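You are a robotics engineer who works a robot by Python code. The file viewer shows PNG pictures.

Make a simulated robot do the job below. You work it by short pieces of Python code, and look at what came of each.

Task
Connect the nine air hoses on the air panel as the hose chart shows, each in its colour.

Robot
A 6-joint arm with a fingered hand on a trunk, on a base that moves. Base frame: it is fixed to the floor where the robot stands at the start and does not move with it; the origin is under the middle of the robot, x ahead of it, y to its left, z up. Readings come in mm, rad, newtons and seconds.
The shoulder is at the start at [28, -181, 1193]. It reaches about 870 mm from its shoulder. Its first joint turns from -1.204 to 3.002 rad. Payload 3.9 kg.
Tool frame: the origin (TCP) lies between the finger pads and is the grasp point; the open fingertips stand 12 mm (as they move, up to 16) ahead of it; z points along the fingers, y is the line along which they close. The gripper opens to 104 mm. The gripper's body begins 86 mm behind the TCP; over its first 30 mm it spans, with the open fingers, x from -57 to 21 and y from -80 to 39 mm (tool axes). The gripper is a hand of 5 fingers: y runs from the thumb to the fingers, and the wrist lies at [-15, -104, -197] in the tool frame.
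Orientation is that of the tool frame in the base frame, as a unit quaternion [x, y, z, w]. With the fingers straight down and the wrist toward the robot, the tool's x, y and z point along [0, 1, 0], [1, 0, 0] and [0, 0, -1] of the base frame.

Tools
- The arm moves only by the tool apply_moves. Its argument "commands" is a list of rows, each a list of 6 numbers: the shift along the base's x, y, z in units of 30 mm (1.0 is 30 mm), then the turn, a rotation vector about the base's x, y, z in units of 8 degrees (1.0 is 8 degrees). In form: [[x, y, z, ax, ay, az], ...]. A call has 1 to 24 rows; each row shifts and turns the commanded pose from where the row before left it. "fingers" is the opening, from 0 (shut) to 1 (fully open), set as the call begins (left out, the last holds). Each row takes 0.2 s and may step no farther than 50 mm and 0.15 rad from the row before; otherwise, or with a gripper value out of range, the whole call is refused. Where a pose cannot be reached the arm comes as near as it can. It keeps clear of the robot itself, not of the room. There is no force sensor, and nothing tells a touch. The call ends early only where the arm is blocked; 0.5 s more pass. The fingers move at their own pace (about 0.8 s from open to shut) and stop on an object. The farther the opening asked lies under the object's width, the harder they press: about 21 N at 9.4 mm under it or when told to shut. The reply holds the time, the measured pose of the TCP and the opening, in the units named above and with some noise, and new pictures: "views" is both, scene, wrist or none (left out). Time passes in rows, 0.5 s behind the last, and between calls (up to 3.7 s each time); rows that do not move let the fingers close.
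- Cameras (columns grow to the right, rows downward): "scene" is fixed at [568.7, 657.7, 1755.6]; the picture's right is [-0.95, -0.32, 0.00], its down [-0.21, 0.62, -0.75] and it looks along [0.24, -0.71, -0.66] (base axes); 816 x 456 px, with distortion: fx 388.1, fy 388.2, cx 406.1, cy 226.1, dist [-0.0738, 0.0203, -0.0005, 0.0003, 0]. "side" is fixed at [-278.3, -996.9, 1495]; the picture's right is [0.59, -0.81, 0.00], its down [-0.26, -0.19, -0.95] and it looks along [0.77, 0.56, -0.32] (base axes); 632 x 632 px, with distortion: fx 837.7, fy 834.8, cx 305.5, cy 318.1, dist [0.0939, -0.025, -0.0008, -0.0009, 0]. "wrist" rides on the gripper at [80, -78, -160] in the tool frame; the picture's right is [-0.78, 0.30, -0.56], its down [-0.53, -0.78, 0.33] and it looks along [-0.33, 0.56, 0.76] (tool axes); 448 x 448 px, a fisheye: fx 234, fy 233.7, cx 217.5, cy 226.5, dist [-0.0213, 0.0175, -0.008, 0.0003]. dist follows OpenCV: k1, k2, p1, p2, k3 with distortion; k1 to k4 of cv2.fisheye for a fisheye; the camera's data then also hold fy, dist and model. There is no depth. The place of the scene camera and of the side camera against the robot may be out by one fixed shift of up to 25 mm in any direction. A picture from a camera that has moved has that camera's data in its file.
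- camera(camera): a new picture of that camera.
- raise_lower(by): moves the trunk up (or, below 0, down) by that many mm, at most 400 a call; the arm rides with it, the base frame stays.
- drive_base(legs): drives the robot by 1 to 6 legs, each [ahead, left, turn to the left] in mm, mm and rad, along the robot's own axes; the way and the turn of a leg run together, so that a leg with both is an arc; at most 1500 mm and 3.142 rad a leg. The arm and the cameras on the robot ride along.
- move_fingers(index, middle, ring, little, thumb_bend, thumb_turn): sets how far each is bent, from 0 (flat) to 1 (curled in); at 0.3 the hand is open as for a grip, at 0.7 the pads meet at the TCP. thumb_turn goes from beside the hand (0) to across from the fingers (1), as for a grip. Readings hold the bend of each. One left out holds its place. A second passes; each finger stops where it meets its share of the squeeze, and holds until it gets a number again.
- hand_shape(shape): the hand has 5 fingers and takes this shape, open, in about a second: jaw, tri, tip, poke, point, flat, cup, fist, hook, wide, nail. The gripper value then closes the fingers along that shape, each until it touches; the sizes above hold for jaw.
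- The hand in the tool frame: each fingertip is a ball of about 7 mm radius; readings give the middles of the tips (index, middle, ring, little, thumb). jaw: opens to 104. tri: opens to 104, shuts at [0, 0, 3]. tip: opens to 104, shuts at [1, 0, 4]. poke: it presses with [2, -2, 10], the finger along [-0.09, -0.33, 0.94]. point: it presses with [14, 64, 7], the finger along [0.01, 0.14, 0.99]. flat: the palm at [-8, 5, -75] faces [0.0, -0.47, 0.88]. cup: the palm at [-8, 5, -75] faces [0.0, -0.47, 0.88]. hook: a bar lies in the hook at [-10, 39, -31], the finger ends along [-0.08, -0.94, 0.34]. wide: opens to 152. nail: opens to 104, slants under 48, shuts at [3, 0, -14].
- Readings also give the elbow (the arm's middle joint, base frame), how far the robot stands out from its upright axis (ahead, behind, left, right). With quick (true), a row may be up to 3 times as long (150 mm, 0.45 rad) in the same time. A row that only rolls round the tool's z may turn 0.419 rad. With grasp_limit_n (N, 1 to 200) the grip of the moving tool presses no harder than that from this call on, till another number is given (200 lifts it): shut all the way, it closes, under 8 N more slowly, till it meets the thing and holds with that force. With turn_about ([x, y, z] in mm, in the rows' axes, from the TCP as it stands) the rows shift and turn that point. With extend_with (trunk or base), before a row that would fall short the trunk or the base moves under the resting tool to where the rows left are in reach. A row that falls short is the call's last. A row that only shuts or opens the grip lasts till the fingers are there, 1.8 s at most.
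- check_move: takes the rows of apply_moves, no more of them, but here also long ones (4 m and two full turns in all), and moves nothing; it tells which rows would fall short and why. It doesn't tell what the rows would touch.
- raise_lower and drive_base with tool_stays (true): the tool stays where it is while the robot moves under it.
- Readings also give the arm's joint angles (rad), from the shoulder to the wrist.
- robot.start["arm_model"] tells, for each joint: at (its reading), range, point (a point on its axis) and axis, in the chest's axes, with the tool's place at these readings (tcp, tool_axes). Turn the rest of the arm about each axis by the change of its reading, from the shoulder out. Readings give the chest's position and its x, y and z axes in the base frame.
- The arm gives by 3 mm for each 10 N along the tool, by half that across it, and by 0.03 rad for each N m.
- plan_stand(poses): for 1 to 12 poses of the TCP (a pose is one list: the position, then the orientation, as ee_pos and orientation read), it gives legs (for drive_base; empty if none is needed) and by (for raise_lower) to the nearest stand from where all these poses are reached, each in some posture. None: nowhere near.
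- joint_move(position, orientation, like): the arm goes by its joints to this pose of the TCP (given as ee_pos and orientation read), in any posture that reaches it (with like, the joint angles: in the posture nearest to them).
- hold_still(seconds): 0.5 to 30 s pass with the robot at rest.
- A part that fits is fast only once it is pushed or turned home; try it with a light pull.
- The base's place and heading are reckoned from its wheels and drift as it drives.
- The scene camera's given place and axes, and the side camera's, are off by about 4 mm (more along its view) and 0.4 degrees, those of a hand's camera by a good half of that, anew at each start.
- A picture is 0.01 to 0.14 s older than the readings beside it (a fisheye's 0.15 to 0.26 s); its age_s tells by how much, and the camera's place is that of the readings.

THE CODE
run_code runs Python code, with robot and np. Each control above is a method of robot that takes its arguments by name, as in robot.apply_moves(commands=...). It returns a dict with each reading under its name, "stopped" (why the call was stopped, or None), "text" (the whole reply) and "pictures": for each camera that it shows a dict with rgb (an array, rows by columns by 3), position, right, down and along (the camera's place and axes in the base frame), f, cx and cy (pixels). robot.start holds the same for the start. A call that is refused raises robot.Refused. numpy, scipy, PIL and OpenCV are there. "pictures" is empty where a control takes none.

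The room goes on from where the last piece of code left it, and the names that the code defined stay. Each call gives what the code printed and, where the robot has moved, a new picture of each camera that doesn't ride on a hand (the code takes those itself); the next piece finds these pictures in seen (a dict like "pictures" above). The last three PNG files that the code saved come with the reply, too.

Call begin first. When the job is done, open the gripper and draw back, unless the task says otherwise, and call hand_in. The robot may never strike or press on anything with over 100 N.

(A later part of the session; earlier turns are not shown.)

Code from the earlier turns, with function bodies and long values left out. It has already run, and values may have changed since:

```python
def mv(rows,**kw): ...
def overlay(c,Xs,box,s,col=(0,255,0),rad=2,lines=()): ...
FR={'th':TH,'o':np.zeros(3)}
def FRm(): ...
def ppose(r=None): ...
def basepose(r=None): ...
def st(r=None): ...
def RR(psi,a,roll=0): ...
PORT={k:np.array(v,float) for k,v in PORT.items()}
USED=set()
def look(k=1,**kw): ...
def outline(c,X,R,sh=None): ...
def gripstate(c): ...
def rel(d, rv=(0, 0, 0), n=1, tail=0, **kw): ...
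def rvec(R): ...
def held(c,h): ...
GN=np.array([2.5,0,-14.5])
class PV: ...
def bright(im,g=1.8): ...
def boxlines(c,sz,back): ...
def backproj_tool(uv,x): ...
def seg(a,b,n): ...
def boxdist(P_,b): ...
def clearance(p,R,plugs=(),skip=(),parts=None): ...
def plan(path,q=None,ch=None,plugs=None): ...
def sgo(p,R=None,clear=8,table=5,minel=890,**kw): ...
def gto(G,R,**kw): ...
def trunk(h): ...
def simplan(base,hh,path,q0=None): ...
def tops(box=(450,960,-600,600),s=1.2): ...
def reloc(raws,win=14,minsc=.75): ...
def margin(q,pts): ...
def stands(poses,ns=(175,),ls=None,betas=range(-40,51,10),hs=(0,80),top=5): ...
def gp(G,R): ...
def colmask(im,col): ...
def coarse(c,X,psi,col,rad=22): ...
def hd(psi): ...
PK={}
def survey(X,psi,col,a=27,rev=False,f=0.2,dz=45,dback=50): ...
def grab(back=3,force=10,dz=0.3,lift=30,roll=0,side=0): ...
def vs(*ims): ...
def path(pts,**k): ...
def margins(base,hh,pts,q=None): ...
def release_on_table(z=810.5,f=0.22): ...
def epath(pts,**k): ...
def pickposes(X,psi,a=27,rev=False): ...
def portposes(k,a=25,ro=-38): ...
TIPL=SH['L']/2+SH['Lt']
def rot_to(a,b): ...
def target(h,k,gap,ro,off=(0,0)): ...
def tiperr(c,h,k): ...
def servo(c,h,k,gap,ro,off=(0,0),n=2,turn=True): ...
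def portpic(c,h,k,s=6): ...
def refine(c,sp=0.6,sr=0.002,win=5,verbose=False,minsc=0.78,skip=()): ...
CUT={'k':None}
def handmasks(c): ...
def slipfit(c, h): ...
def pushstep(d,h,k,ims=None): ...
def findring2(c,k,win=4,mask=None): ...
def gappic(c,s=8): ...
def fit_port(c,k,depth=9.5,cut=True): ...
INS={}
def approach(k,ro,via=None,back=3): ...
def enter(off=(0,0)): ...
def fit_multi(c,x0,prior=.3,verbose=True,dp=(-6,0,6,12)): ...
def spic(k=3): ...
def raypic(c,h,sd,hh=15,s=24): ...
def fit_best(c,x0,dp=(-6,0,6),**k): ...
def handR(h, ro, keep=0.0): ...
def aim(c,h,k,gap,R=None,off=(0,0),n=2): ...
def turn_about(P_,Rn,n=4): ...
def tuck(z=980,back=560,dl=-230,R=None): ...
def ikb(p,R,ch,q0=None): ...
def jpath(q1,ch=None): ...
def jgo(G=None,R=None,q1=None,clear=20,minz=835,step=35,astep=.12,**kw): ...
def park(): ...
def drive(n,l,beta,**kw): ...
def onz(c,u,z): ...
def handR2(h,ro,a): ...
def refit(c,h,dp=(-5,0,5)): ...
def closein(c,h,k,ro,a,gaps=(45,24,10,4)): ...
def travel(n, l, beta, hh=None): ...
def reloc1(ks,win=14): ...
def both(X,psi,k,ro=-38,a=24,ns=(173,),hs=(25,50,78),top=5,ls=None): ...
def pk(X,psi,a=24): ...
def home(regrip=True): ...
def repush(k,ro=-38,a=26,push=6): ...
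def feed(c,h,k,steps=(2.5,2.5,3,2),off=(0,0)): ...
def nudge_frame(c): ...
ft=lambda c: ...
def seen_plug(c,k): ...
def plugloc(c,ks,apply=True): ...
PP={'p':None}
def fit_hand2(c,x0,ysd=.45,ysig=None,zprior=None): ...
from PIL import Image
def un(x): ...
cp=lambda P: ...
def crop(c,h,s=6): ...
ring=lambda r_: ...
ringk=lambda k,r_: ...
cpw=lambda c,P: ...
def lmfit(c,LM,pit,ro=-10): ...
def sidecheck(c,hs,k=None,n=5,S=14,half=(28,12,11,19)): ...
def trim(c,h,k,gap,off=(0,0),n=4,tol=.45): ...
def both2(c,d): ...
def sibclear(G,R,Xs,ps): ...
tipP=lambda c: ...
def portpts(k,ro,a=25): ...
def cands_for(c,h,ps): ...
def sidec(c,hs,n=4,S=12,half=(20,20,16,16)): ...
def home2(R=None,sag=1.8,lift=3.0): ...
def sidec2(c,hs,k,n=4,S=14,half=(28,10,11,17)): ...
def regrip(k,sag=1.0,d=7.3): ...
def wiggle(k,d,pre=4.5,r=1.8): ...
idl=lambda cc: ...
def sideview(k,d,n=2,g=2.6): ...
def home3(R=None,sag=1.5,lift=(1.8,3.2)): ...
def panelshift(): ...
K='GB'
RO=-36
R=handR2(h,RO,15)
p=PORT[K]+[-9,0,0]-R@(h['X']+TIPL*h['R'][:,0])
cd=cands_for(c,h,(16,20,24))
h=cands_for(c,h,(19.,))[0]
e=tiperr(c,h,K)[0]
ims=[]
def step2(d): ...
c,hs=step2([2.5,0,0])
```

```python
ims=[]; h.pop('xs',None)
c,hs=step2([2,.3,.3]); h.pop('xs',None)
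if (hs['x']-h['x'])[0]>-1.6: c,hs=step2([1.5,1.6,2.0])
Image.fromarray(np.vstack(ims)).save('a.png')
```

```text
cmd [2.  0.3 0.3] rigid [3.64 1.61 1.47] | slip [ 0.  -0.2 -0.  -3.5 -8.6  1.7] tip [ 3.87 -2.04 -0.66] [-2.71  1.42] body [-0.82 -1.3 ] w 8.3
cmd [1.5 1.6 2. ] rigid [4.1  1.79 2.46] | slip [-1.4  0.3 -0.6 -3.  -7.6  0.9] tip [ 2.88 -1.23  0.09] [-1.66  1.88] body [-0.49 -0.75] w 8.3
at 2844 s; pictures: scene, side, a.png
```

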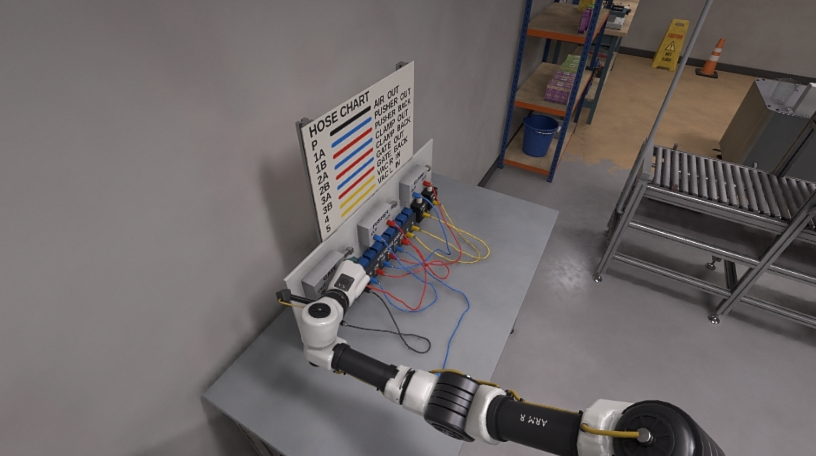

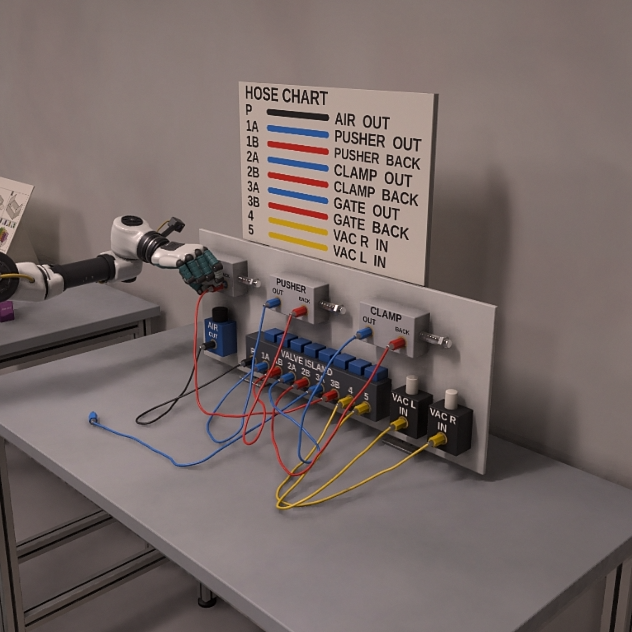

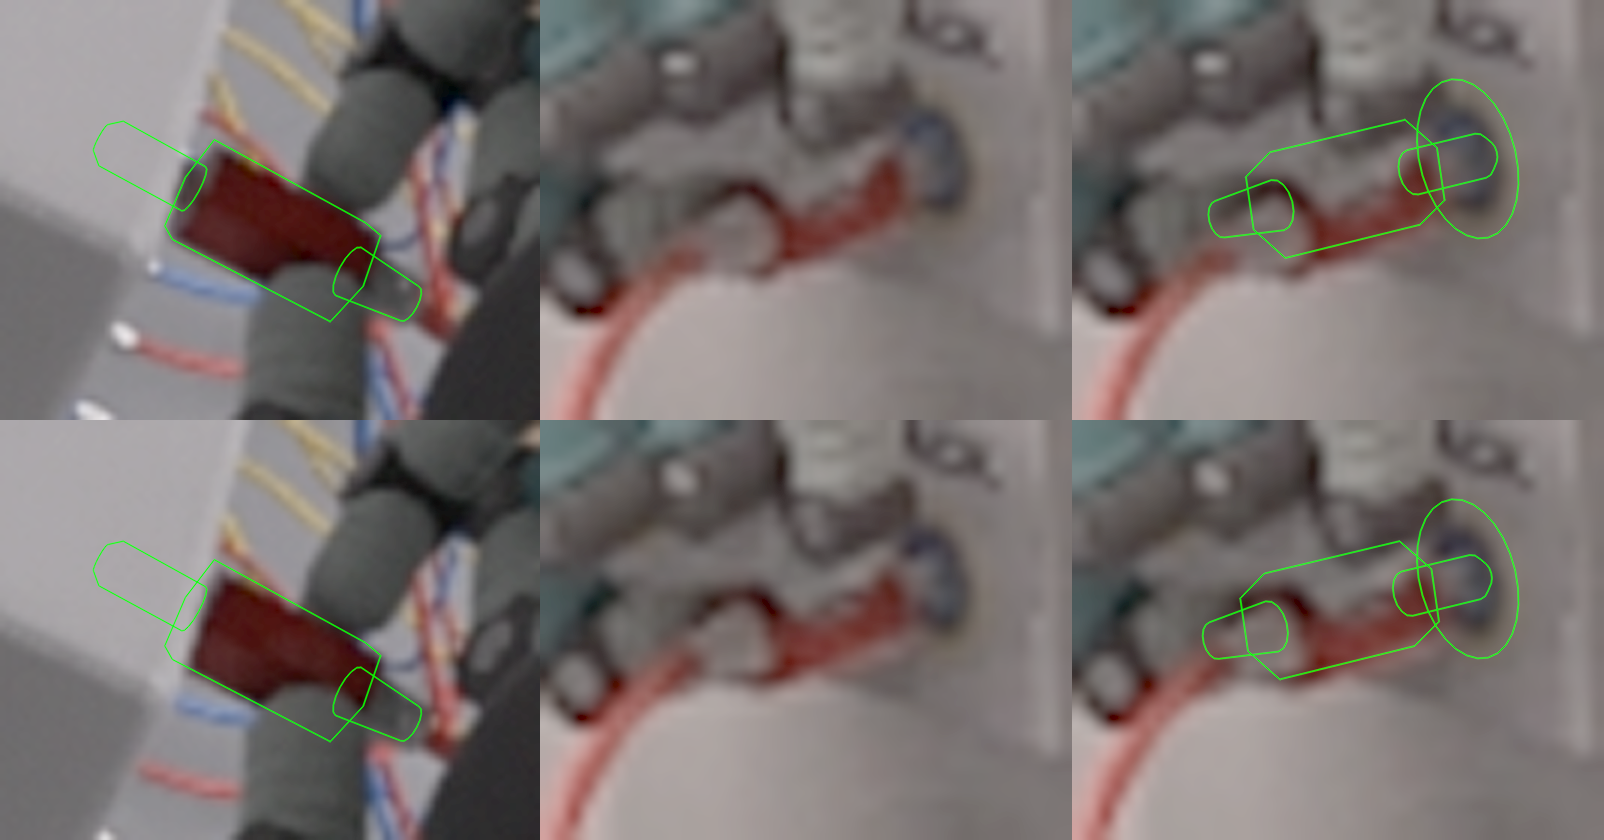

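```python
ims=[]
c,hs=step2([1.5,.8,.8]); c,hs=step2([2.5,0,0])
Image.fromarray(np.vstack(ims)).save('a.png'); print(clearance(c['tp'],c['tR'],USED)[:3])
```

```text
cmd [1.5 0.8 0.8] rigid [5.42 2.31 2.46] | slip [-3.   0.6 -0.4 -2.5 -5.2  0.1] tip [2.63 0.61 0.98] [0.09 3.5 ] body [ 0.57 -0.59] w 8.4
cmd [2.5 0.  0. ] rigid [7.85 2.36 2.77] | slip [-9.2  1.5 -0.5 -5.5 -3.1  4.8] tip [-1.27  1.49  3.25] [-0.85  6.83] body [1.87 0.19] w 8.4
[(16.0, 'thumb', 'cylg'), (16.8, 'index', 'cylg'), (21.7, 'cam', 'plate')]
at 2846 s; pictures: scene, side, a.png
```

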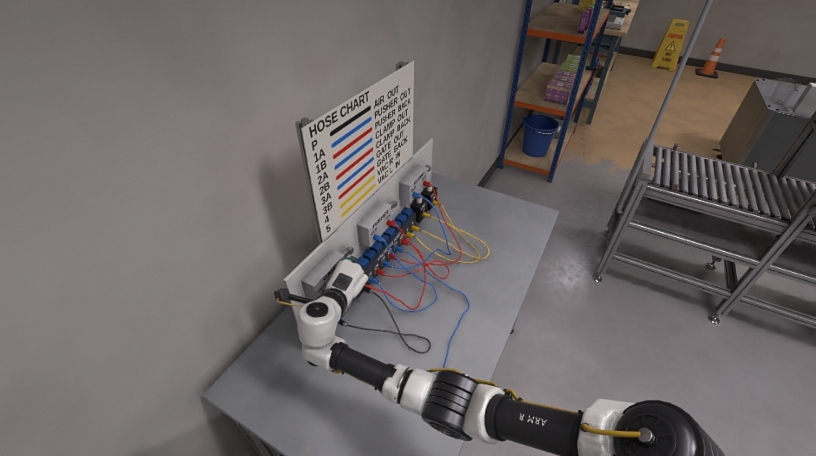

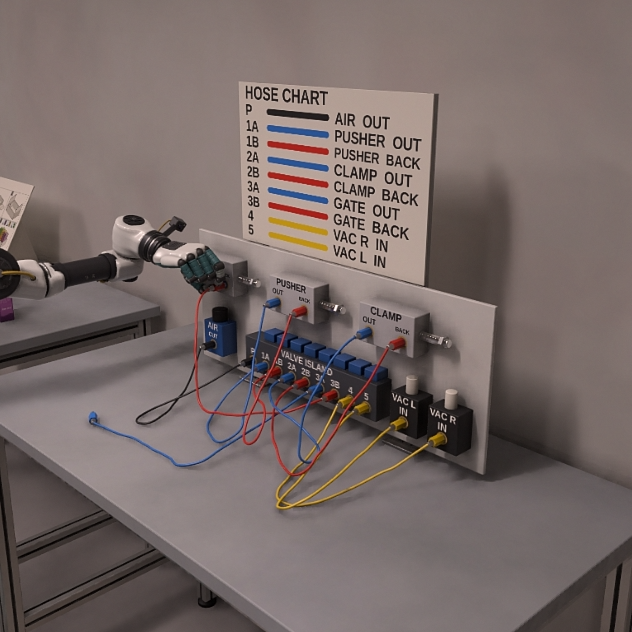

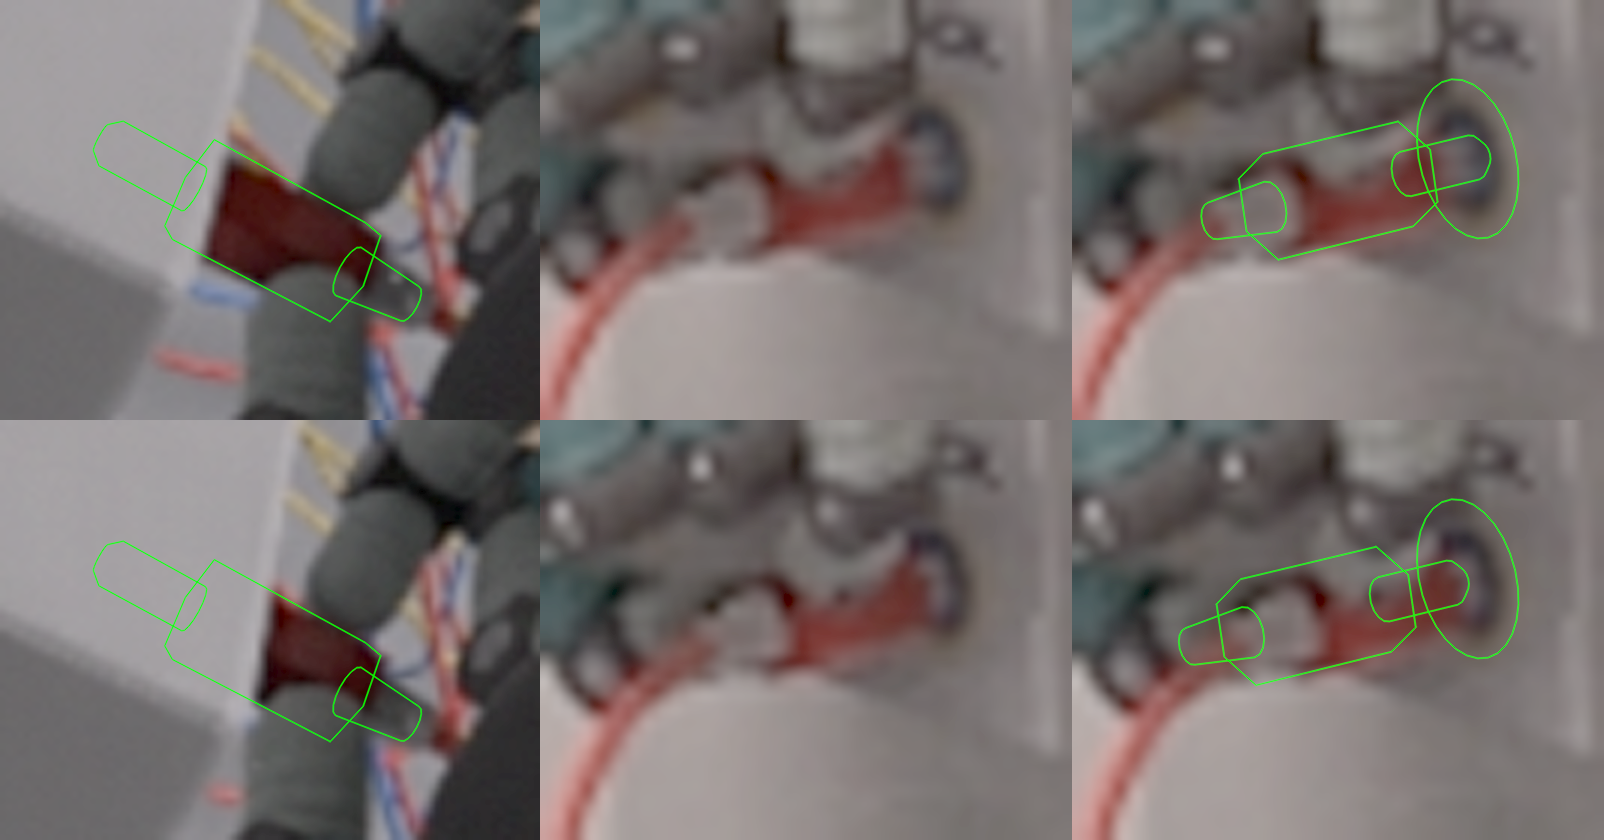

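```python
rel([1.2,0,0],n=2); rel([-1.2,0,0]); mv([[0]*6]*2,fingers=0.2); c=look(1); R=RR(0,29,RO); Gt=(c['tips'][0]+c['tips'][4])/2
T=PORT[K]+[8-TIPL-5.5,0,-.5]; rel(T-R@Gt-c['tp'],rvec(R@c['tR'].T),n=5); c=look(2); x,rms,(Xp,Rp,_)=fit_port(c,K,8); print(x.round(1),rms,len(c['ob']),gripstate(c)-PORT[K])
Image.fromarray(np.hstack([bright(overlay(c,[],(160,225,260,295),6,lines=[ringk(K,11.6)]+outline(c,Xp,Rp)),1.7),sideview(K,x[0],g=2)])).save('a.png')
```

```text
[ 7.6 -0.2  0.  -1.1  1.6 24.3] 6.391142472705312 1 [-23.58   0.59   1.52]
at 2852 s; pictures: scene, side, a.png
```

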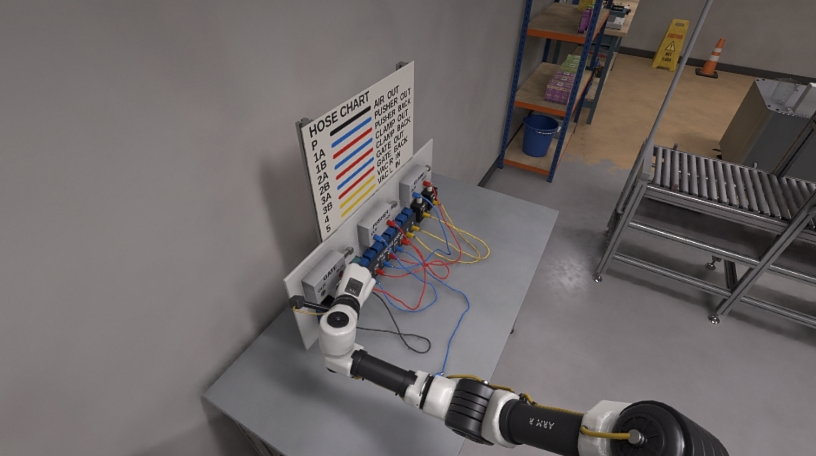

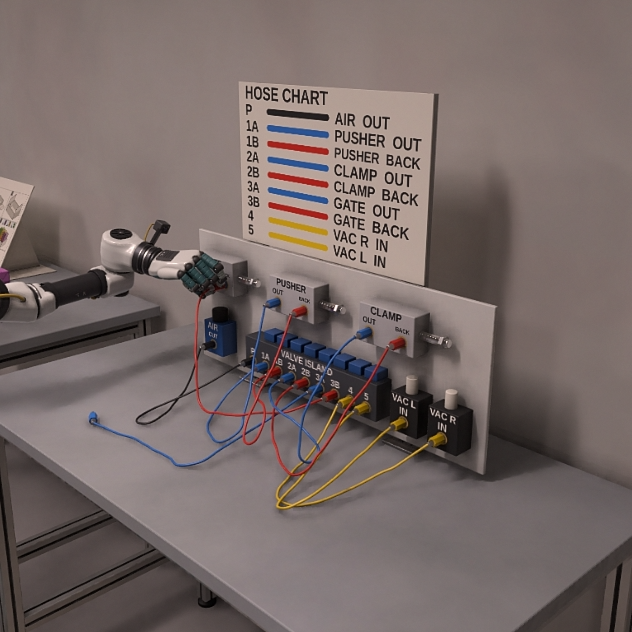

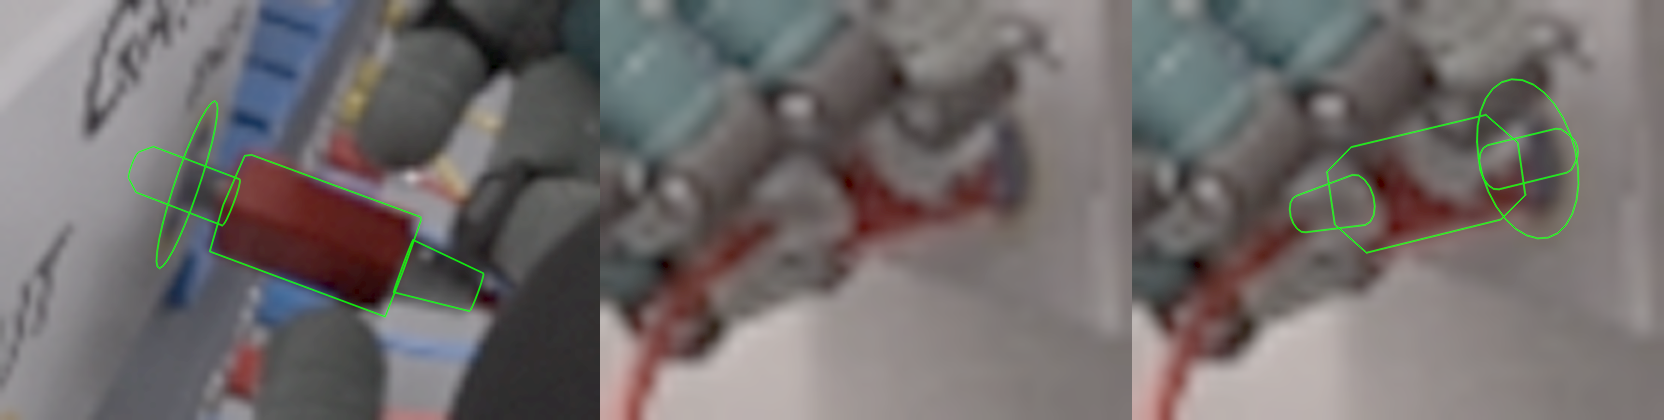

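```python
INS.update(k=K,d=7.6); INS['in']=True; im=home3(RR(0,29,RO),sag=1.1,lift=(1.2,2.2))
```

```text
regrip depth 7.5 [-0.1 -0.1 -0.6  1.8] err [-1.5 -0.7  0.1] rings 1
 lifted [ 7.9 -0.  -0.2 -0.4  0.6 19.1] [-22.2   1.4   0.5]
 pushed [ 8.5 -0.1 -0.   0.3 -0.8  9.8] [-21.5   2.2   1.5] lag 2.0
 depth 8.7 grip [-2.1  2.5  0.6] lag 2.7 w 9.4
 depth 8.9 grip [-1.3  1.9  0.3] lag 4.6 w 9.4
 depth 12.8 grip [-1.   1.3  0.2] lag 3.0 w 9.4
 depth 13.7 grip [-1.3  1.3  0.2] lag 5.4 w 9.4
 after light pull 13.8
GB FINAL [13.93 -0.19  0.19  0.52  2.25] 4.8 rings 1
at 2878 s; pictures: scene, side, b.png, a.png
```

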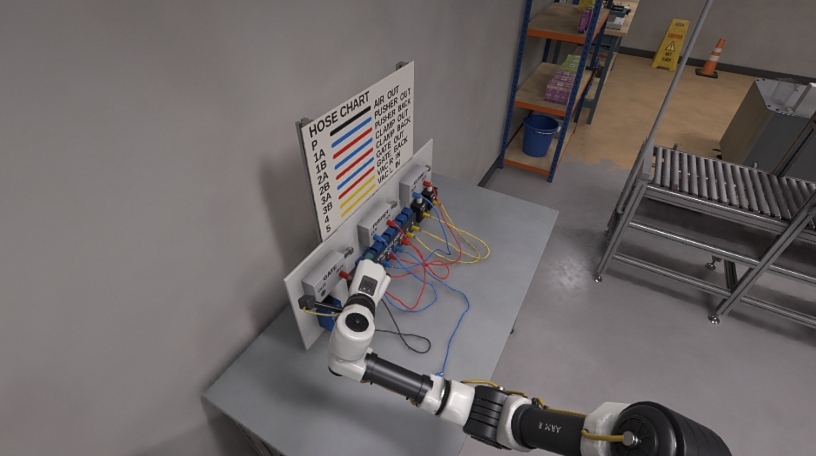

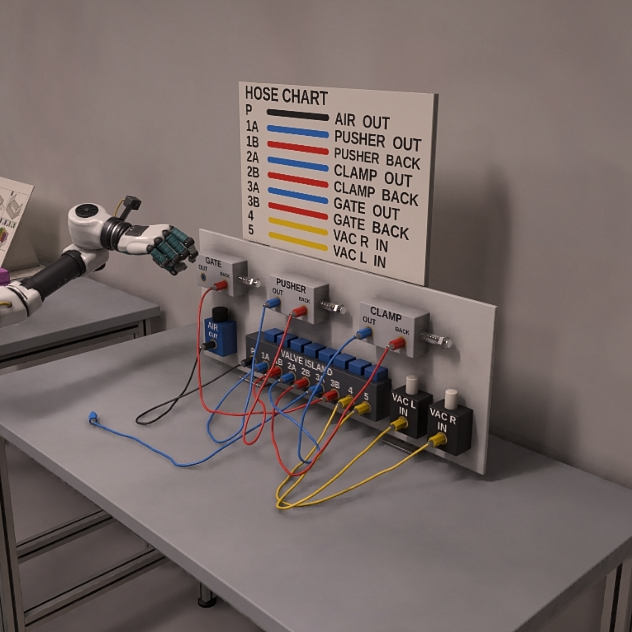

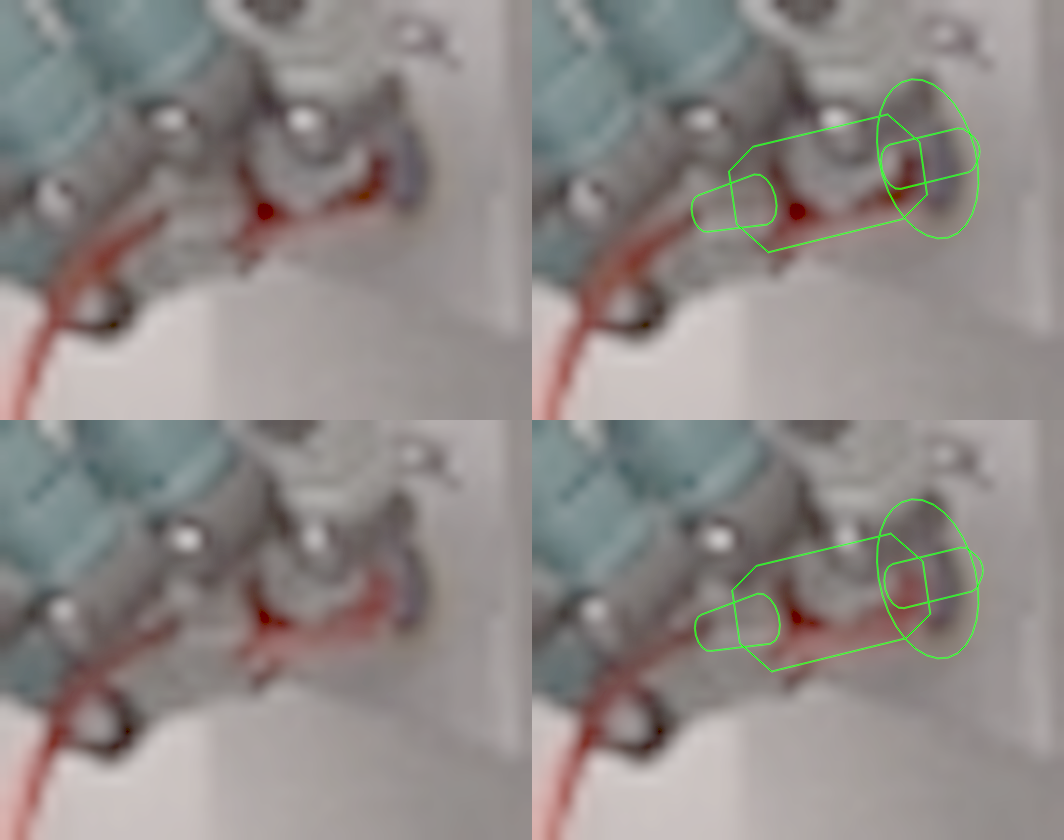

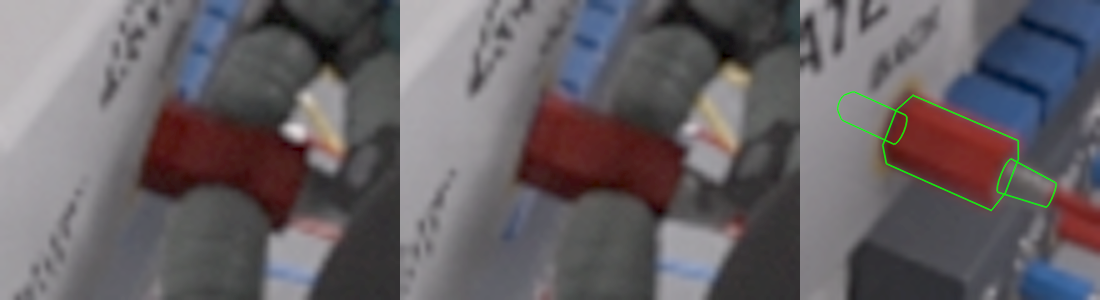

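```python
P_=[gp(G,R) for G,R in pk((607,290),60,26)[1:]+[((625,280,900),RR(55,26)),((660,270,1000),RR(40,30)),((710,280,1070),RR(20,34,-10))]]
S_=stands(P_,ns=(-50,0,50),ls=np.arange(450,701,50),betas=(15,20),hs=(78,),top=5); print(S_)
_,bn,bl,bb,_,_=S_[0]; print(ppose()[0]); drive(bn,654,17.7); drive(bn,bl,bb); st()
jgo((585,250,915),RR(60,26),fingers=0.2)
TILT=26.; im=survey((607,290),60,'blue',a=26); Image.fromarray(im).save('a.png')
```

```text
[(np.float64(1.76), -50, 550, 20, 78, [0.7, 0.4, 1.3, -0.4, -1.3, 1.5]), (np.float64(1.69), -50, 600, 15, 78, [0.8, 0.3, 1.2, -0.4, -1.2, 1.5]), (np.float64(1.64), 50, 550, 15, 78, [0.5, 0.3, 1.7, -0.5, -1.5, 1.5]), (np.float64(1.59), 50, 500, 20, 78, [0.5, 0.2, 1.7, -0.5, -1.6, 1.5]), (np.float64(1.59), 0, 500, 20, 78, [0.6, 0.2, 1.5, -0.5, -1.5, 1.5])]
[ 822.82  263.26 1060.2 ]
base [-47.1 652.4  17.6]
base [-47.5 556.   20.2]
tcp [ 624.87  201.6  1060.7 ] w 21.0 q [ 0.49  0.39  1.38 -0.96 -1.47  1.66] elbow [ 229.85  329.65 1012.7 ] trunk -376.0
plug [601.49 284.75 806.9 ] 61.5 score 0.99 rms [5.0] | free [601.77 284.79 806.38] 62.2 [ 1.87 -4.44] rings 0
at 2888 s; pictures: scene, side, a.png
```

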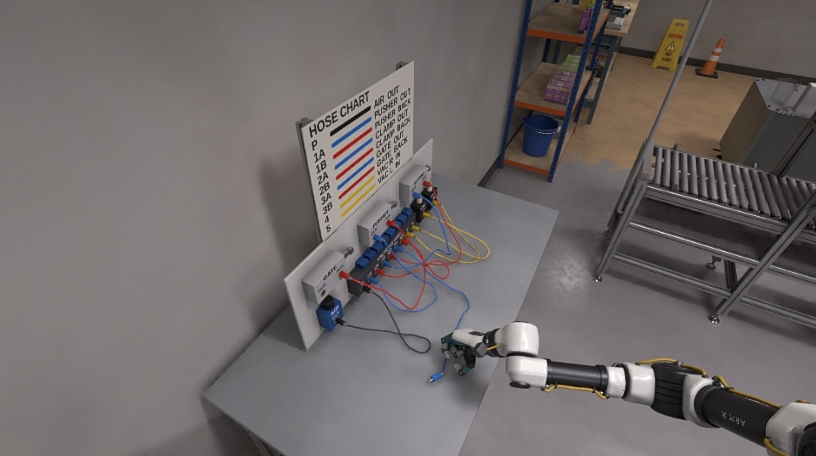

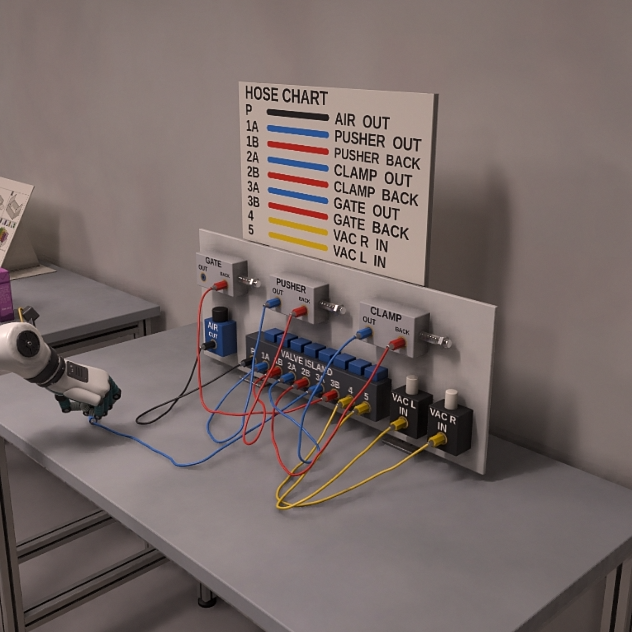

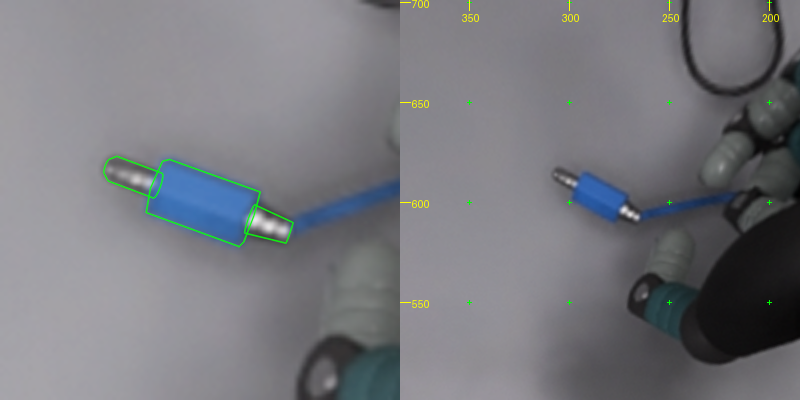

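```python
K='GO'; RO=-36
im=grab(back=6,force=10,dz=0); PP['p']=(0,2); h=refit(PK['c2'],dict(x=[6,0,-2,0,0,0])); h0=h; c0=PK['c2']; PP['p']=None
pts=[((620,260,900),RR(55,26)),((660,250,1000),RR(40,30)),((710,270,1060),RR(20,32,-10))]
assert path(pts,step=14)
A=pts[-1]; B=((785,310,1035),RR(8,28,-25)); D=((808,326,1022),RR(0,27,RO))
print(margins((60,640,17),78,[A,B]),margins((168,722,18),78,[B,D]+portpts(K,RO,27)))
drive(60,640,17,tool_stays=True); assert path([B],step=12)
c=look(2); PP['p']=(1,3); h=refit(c,h); PP['p']=None; print(c['width']); Image.fromarray(np.hstack([crop(c0,h0),crop(c,h)])).save('a.png'); Image.fromarray(c['rgb']).resize((896,896)).save('b.png')
```

```text
tips before [[ -3.98 -16.64   1.24]
 [ -4.4   18.56   2.13]] after [ -3.33 -10.44   1.13  -4.5   14.16   2.82] w 11.0
width 9.2
fit [ 5.1  0.1 -3.2  3.3  0.2 -9.2] [4.6, 4.6, 4.63] tip spread [0. 0. 0.]
['1.9[0.3, 0.7, 1.7, -0.1, -1.5, 1.6]', '1.8[0.7, 0.3, 1.1, -0.8, -1.3, 1.7]'] ['2.1[0.2, 0.6, 1.7, -0.5, -1.5, 1.7]', '2.3[0.4, 0.4, 1.3, -0.9, -1.5, 1.8]', '2.3[0.4, 0.4, 1.4, -0.9, -1.5, 1.8]', '1.9[0.7, 0.4, 0.9, -1.0, -1.3, 1.9]']
base [ 61.  638.9  16.8]
fit [ 5.5  0.1 -3.8  0.3  1.1 -8.7] [7.01, 7.01, 7.09] tip spread [0.  0.1 0.1]
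9.2
at 2910 s; pictures: scene, side, a.png, b.png
```

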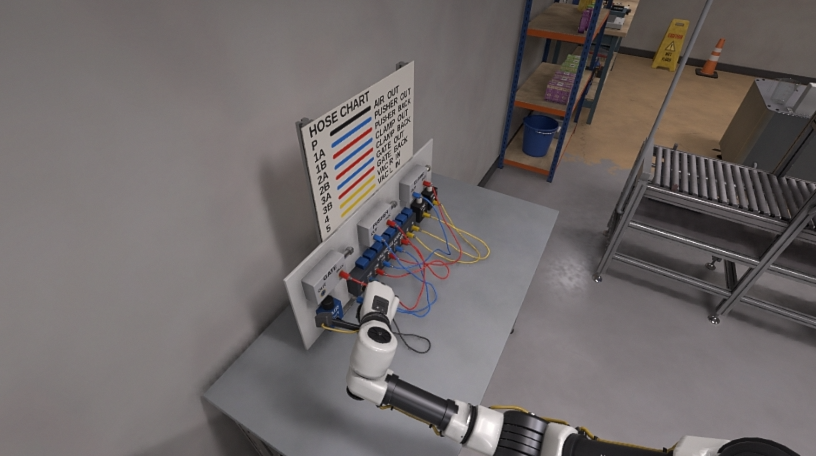

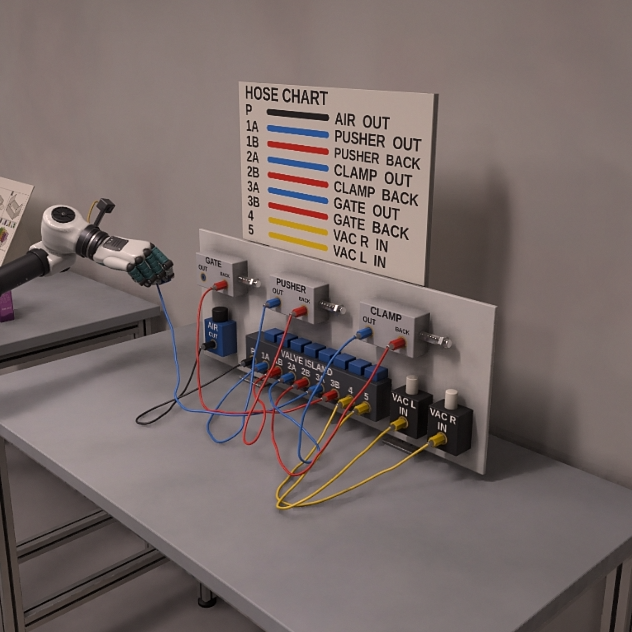

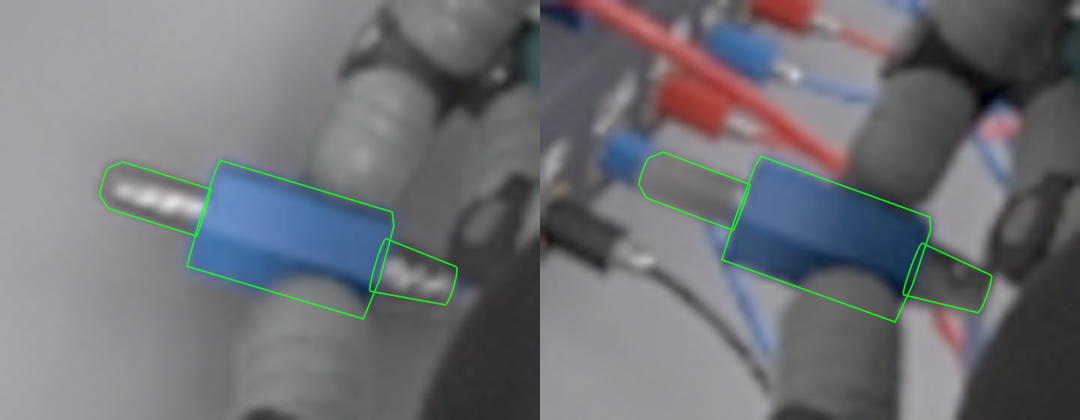

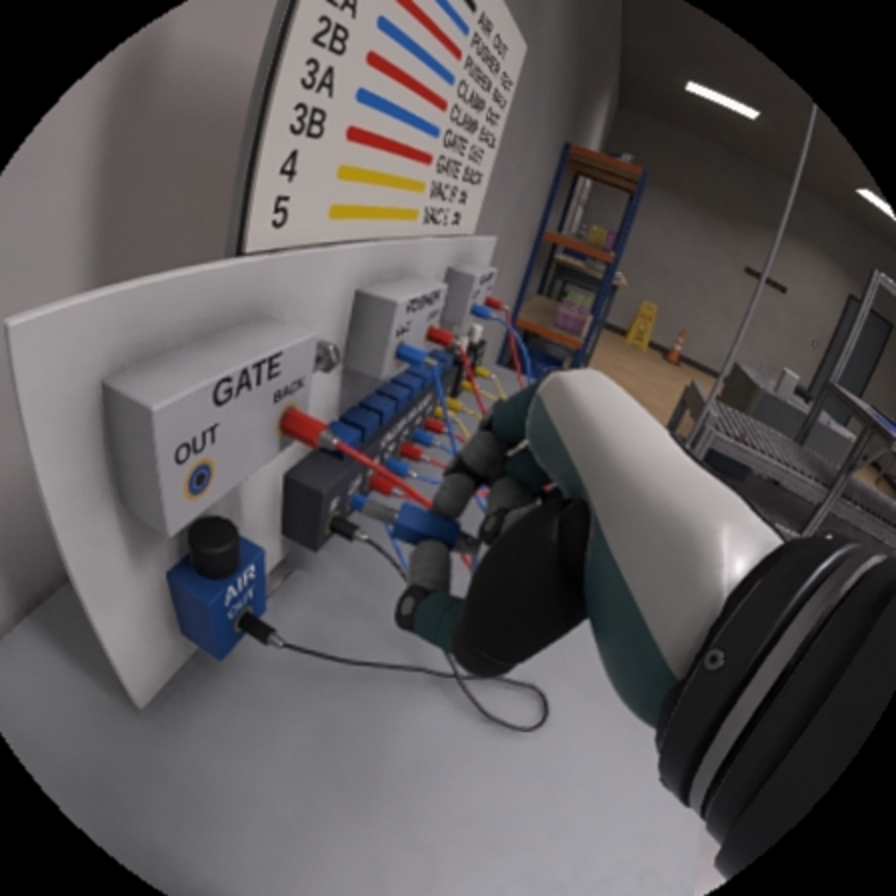

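```python
drive(166,722,18,tool_stays=True); assert path([D],step=12)
reloc1(['GO']); c=look(2); PP['p']=(1,2); h=refit(c,h); PP['p']=None; print(*tiperr(c,h,K),c['width'],len(c['ob']))
try: plugloc(c,['GB','PO','P','1A'],apply=False)
except Exception as e: print(e)
aim(c,h,K,22,handR2(h,RO,26),n=3); c=look(3); print(len(c['ob']),c['tp']-c['rp'],c['width']); nudge_frame(c); cd=cands_for(c,h,(-3,2,7))
Image.fromarray(sidec2(c,cd,K,S=12,half=(38,8,9,23))).save('a.png'); Image.fromarray(portpic(c,cd[1],K,6)).save('b.png')
```

```text
base [166.2 721.9  18.5]
GO False (array([117.82, 235.26]), 0.8190799951553345, array([ 895.  ,  330.68, 1015.93])) [120.51 234.69]
shift [-1.2  -2.57] [-0.  0.]
fit [ 4.7  0.  -4.2  2.6  1.1 -9.4] [9.27, 9.38, 9.39] tip spread [0.  0.1 0.2]
[-57.33  -3.2    2.84] [3.63 0.22] 8.8 1
  GB [-0.8  0.4  4.6] 6.8  PO [-1.7  0.6  6.4] 8.0  P [ -1.4  -0.3 -31.5] 6.0  1A [-1.7 -0.5 -1.6] 5.2
 plugloc extra [-2.01  3.62  2.18] total [-1.94  3.73  2.06] maxres 1.2
1 [ 0.23  0.1  -0.07] 8.4
[ 4.3 -0.  -3.8 -2.8 -3.  -2.6] 8.54 [-23.01  -2.7   -0.4 ] [-6.43  0.61]
[ 5.   0.  -3.6 -0.2  2.  -3. ] 8.7 [-22.27  -0.33   0.83] [-1.35  3.1 ]
[ 5.1 -0.  -3.7  1.7  7.  -3.2] 8.89 [-22.26   1.63   2.13] [3.13 6.03]
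at 2922 s; pictures: scene, side, a.png, b.png
```

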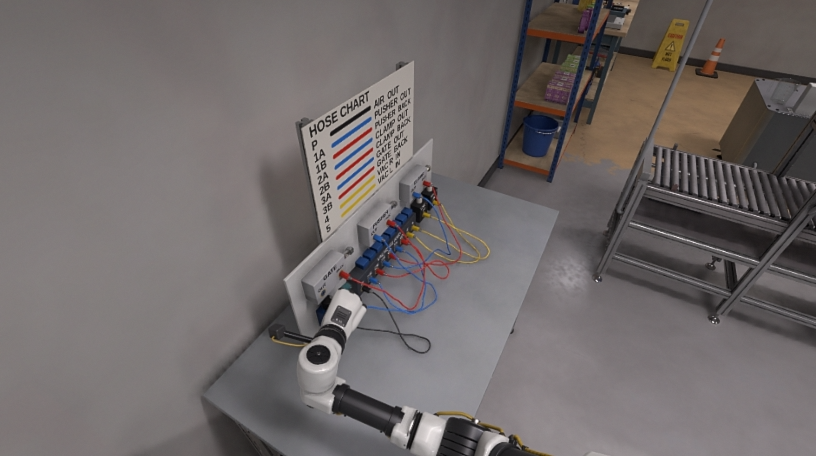

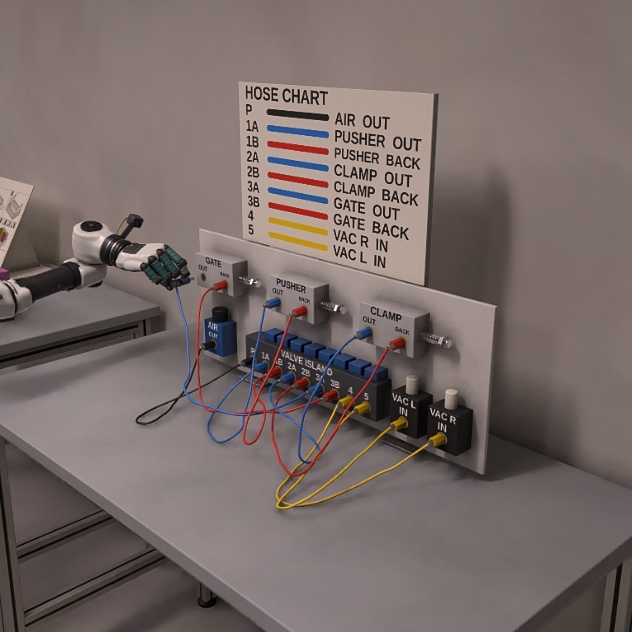

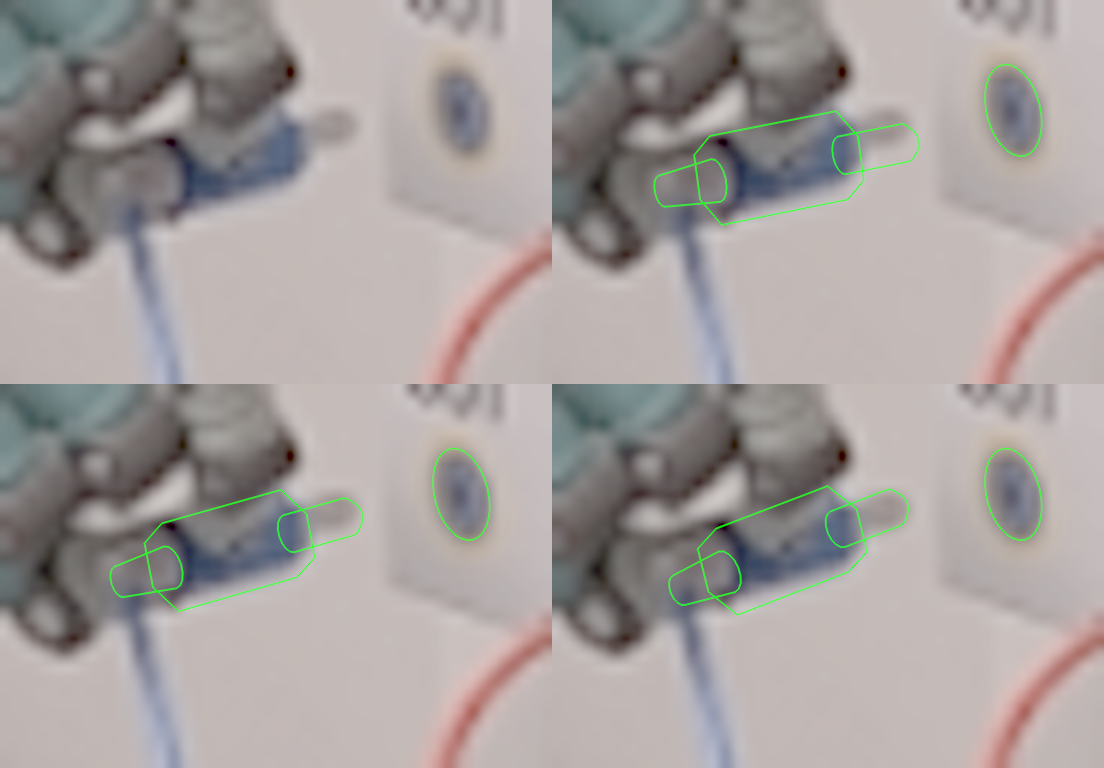

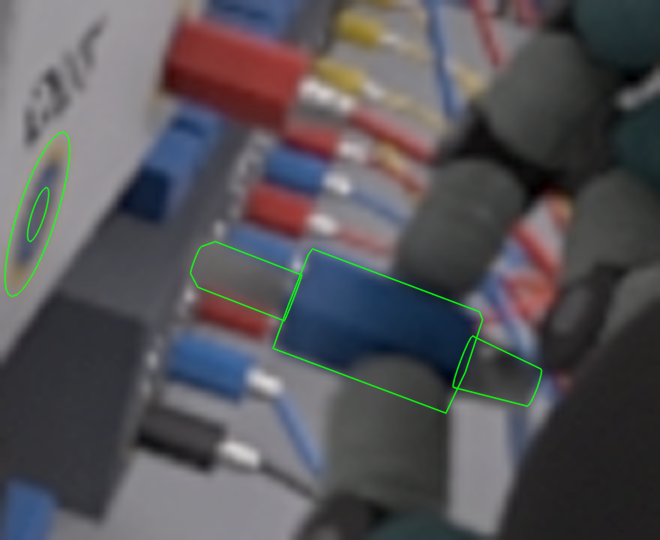

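```python
d=PORT[K]-c['position']; d/=np.linalg.norm(d); print(d); FR['o']=FR['o']-FRm()@(-d*1.6)
PP['p']=(2,1.0); h=cd[1]; c=look(1)
c,h,im=closein(c,h,K,RO,26,gaps=(14,9,5)); PP['p']=None
Image.fromarray(im).save('b.png'); Image.fromarray(sidec2(c,[h],K,n=5,S=18,half=(24,7,9,14))).save('a.png')
```

```text
[ 0.22 -0.85 -0.48]
clear at home [(8.6, 'thumb', 'cylg'), (9.6, 'index', 'cylg')] plug axis [1.   0.02 0.03]
fit [ 4.4  0.1 -4.9  0.8  2.  -0.4] [6.88, 6.89, 6.9] tip spread [0.  0.1 0.1]
14 err [-13.1    1.01   1.22] [1.74 1.33] rings 1 w 8.75
fit [ 4.4  0.  -4.8  0.8  2.   0.8] [5.93, 5.93, 5.93] tip spread [0.  0.1 0. ]
9 err [-9.4  -0.97 -0.75] [2.39 0.77] rings 1 w 8.7
fit [ 4.   0.  -4.6 -0.4  2.   1.3] [6.29] tip spread [0.]
5 err [-4.55  0.58 -0.16] [1.4  1.54] rings 1 w 8.7
at 2931 s; pictures: scene, side, b.png, a.png
```

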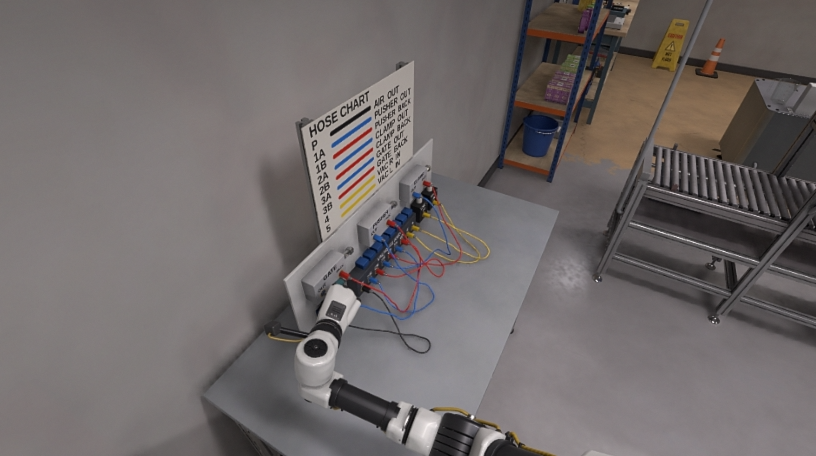

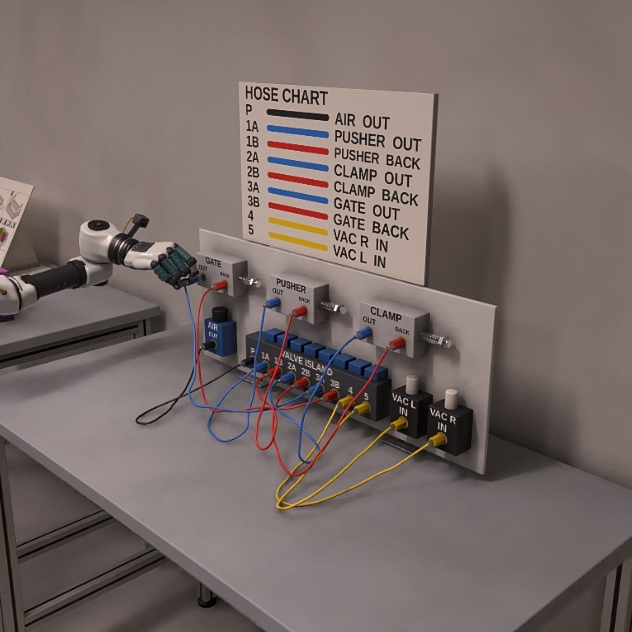

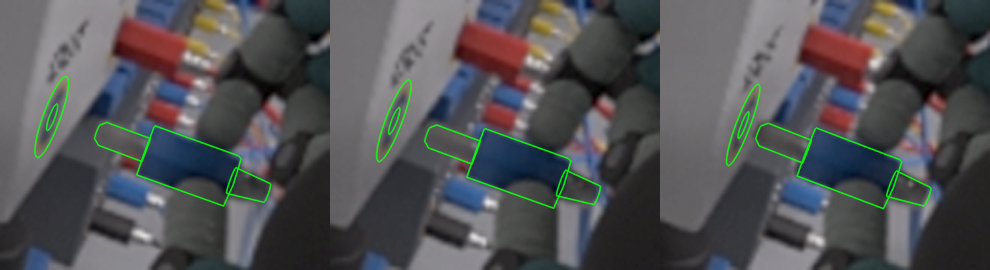

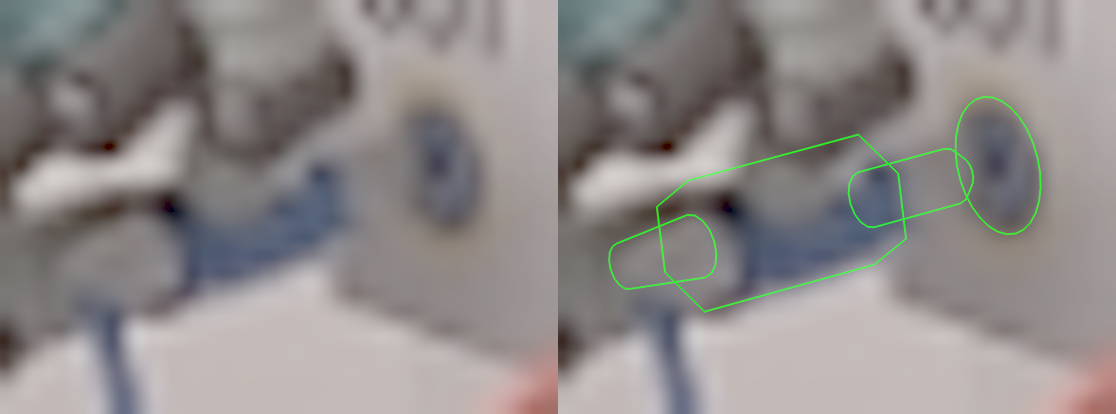

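```python
c,hs,im=feed(c,h,K,off=(0,0),steps=(2.5,2.5,2.5,2.5)); Image.fromarray(np.vstack([im[:, :1320], np.zeros((1,1320,3),np.uint8)])).save('b.png'); Image.fromarray(sideview(K,INS['d'],g=2)).save('a.png')
```

```text
cmd [ 3.7 -0.5  0.1] rigid tip [-1.7   1.06  0.12] | seen tip [-1.8   1.54  0.26] ang [2.93 2.3 ] slip [-0.1 -0.  -0.3  0.8  1.5  0.5] w 8.7 rings 0
cmd [2.5 0.  0. ] rigid tip [0.36 0.03 1.48] | seen tip [0.17 0.1  2.26] ang [1.85 3.18] slip [-0.2 -0.1 -0.  -0.6  1.6  3.2] w 8.0 rings 0
cmd [2.5 0.  0. ] rigid tip [ 2.47 -1.3   1.35] | seen tip [ 1.93 -0.32  0.21] ang [ 3.15 -0.49] slip [-0.5  0.3 -0.1  2.6 -0.6  2.6] w 7.9 rings 0
cmd [2.5 0.  0. ] rigid tip [4.78 0.14 0.38] | seen tip [ 3.47 -0.12  0.2 ] ang [0.97 1.53] slip [-1.3  0.  -0.2 -0.2 -0.2  2.1] w 8.1 rings 0
cmd [2.5 0.3 0.3] rigid tip [ 8.26  0.63 -0.08] | seen tip [6.89 0.08 0.09] ang [0.15 1.93] slip [-1.4 -0.  -0.  -1.1 -0.4  1.7] w 8.2 rings 0
in True 6.887678182176728
at 2938 s; pictures: scene, side, b.png, a.png
```

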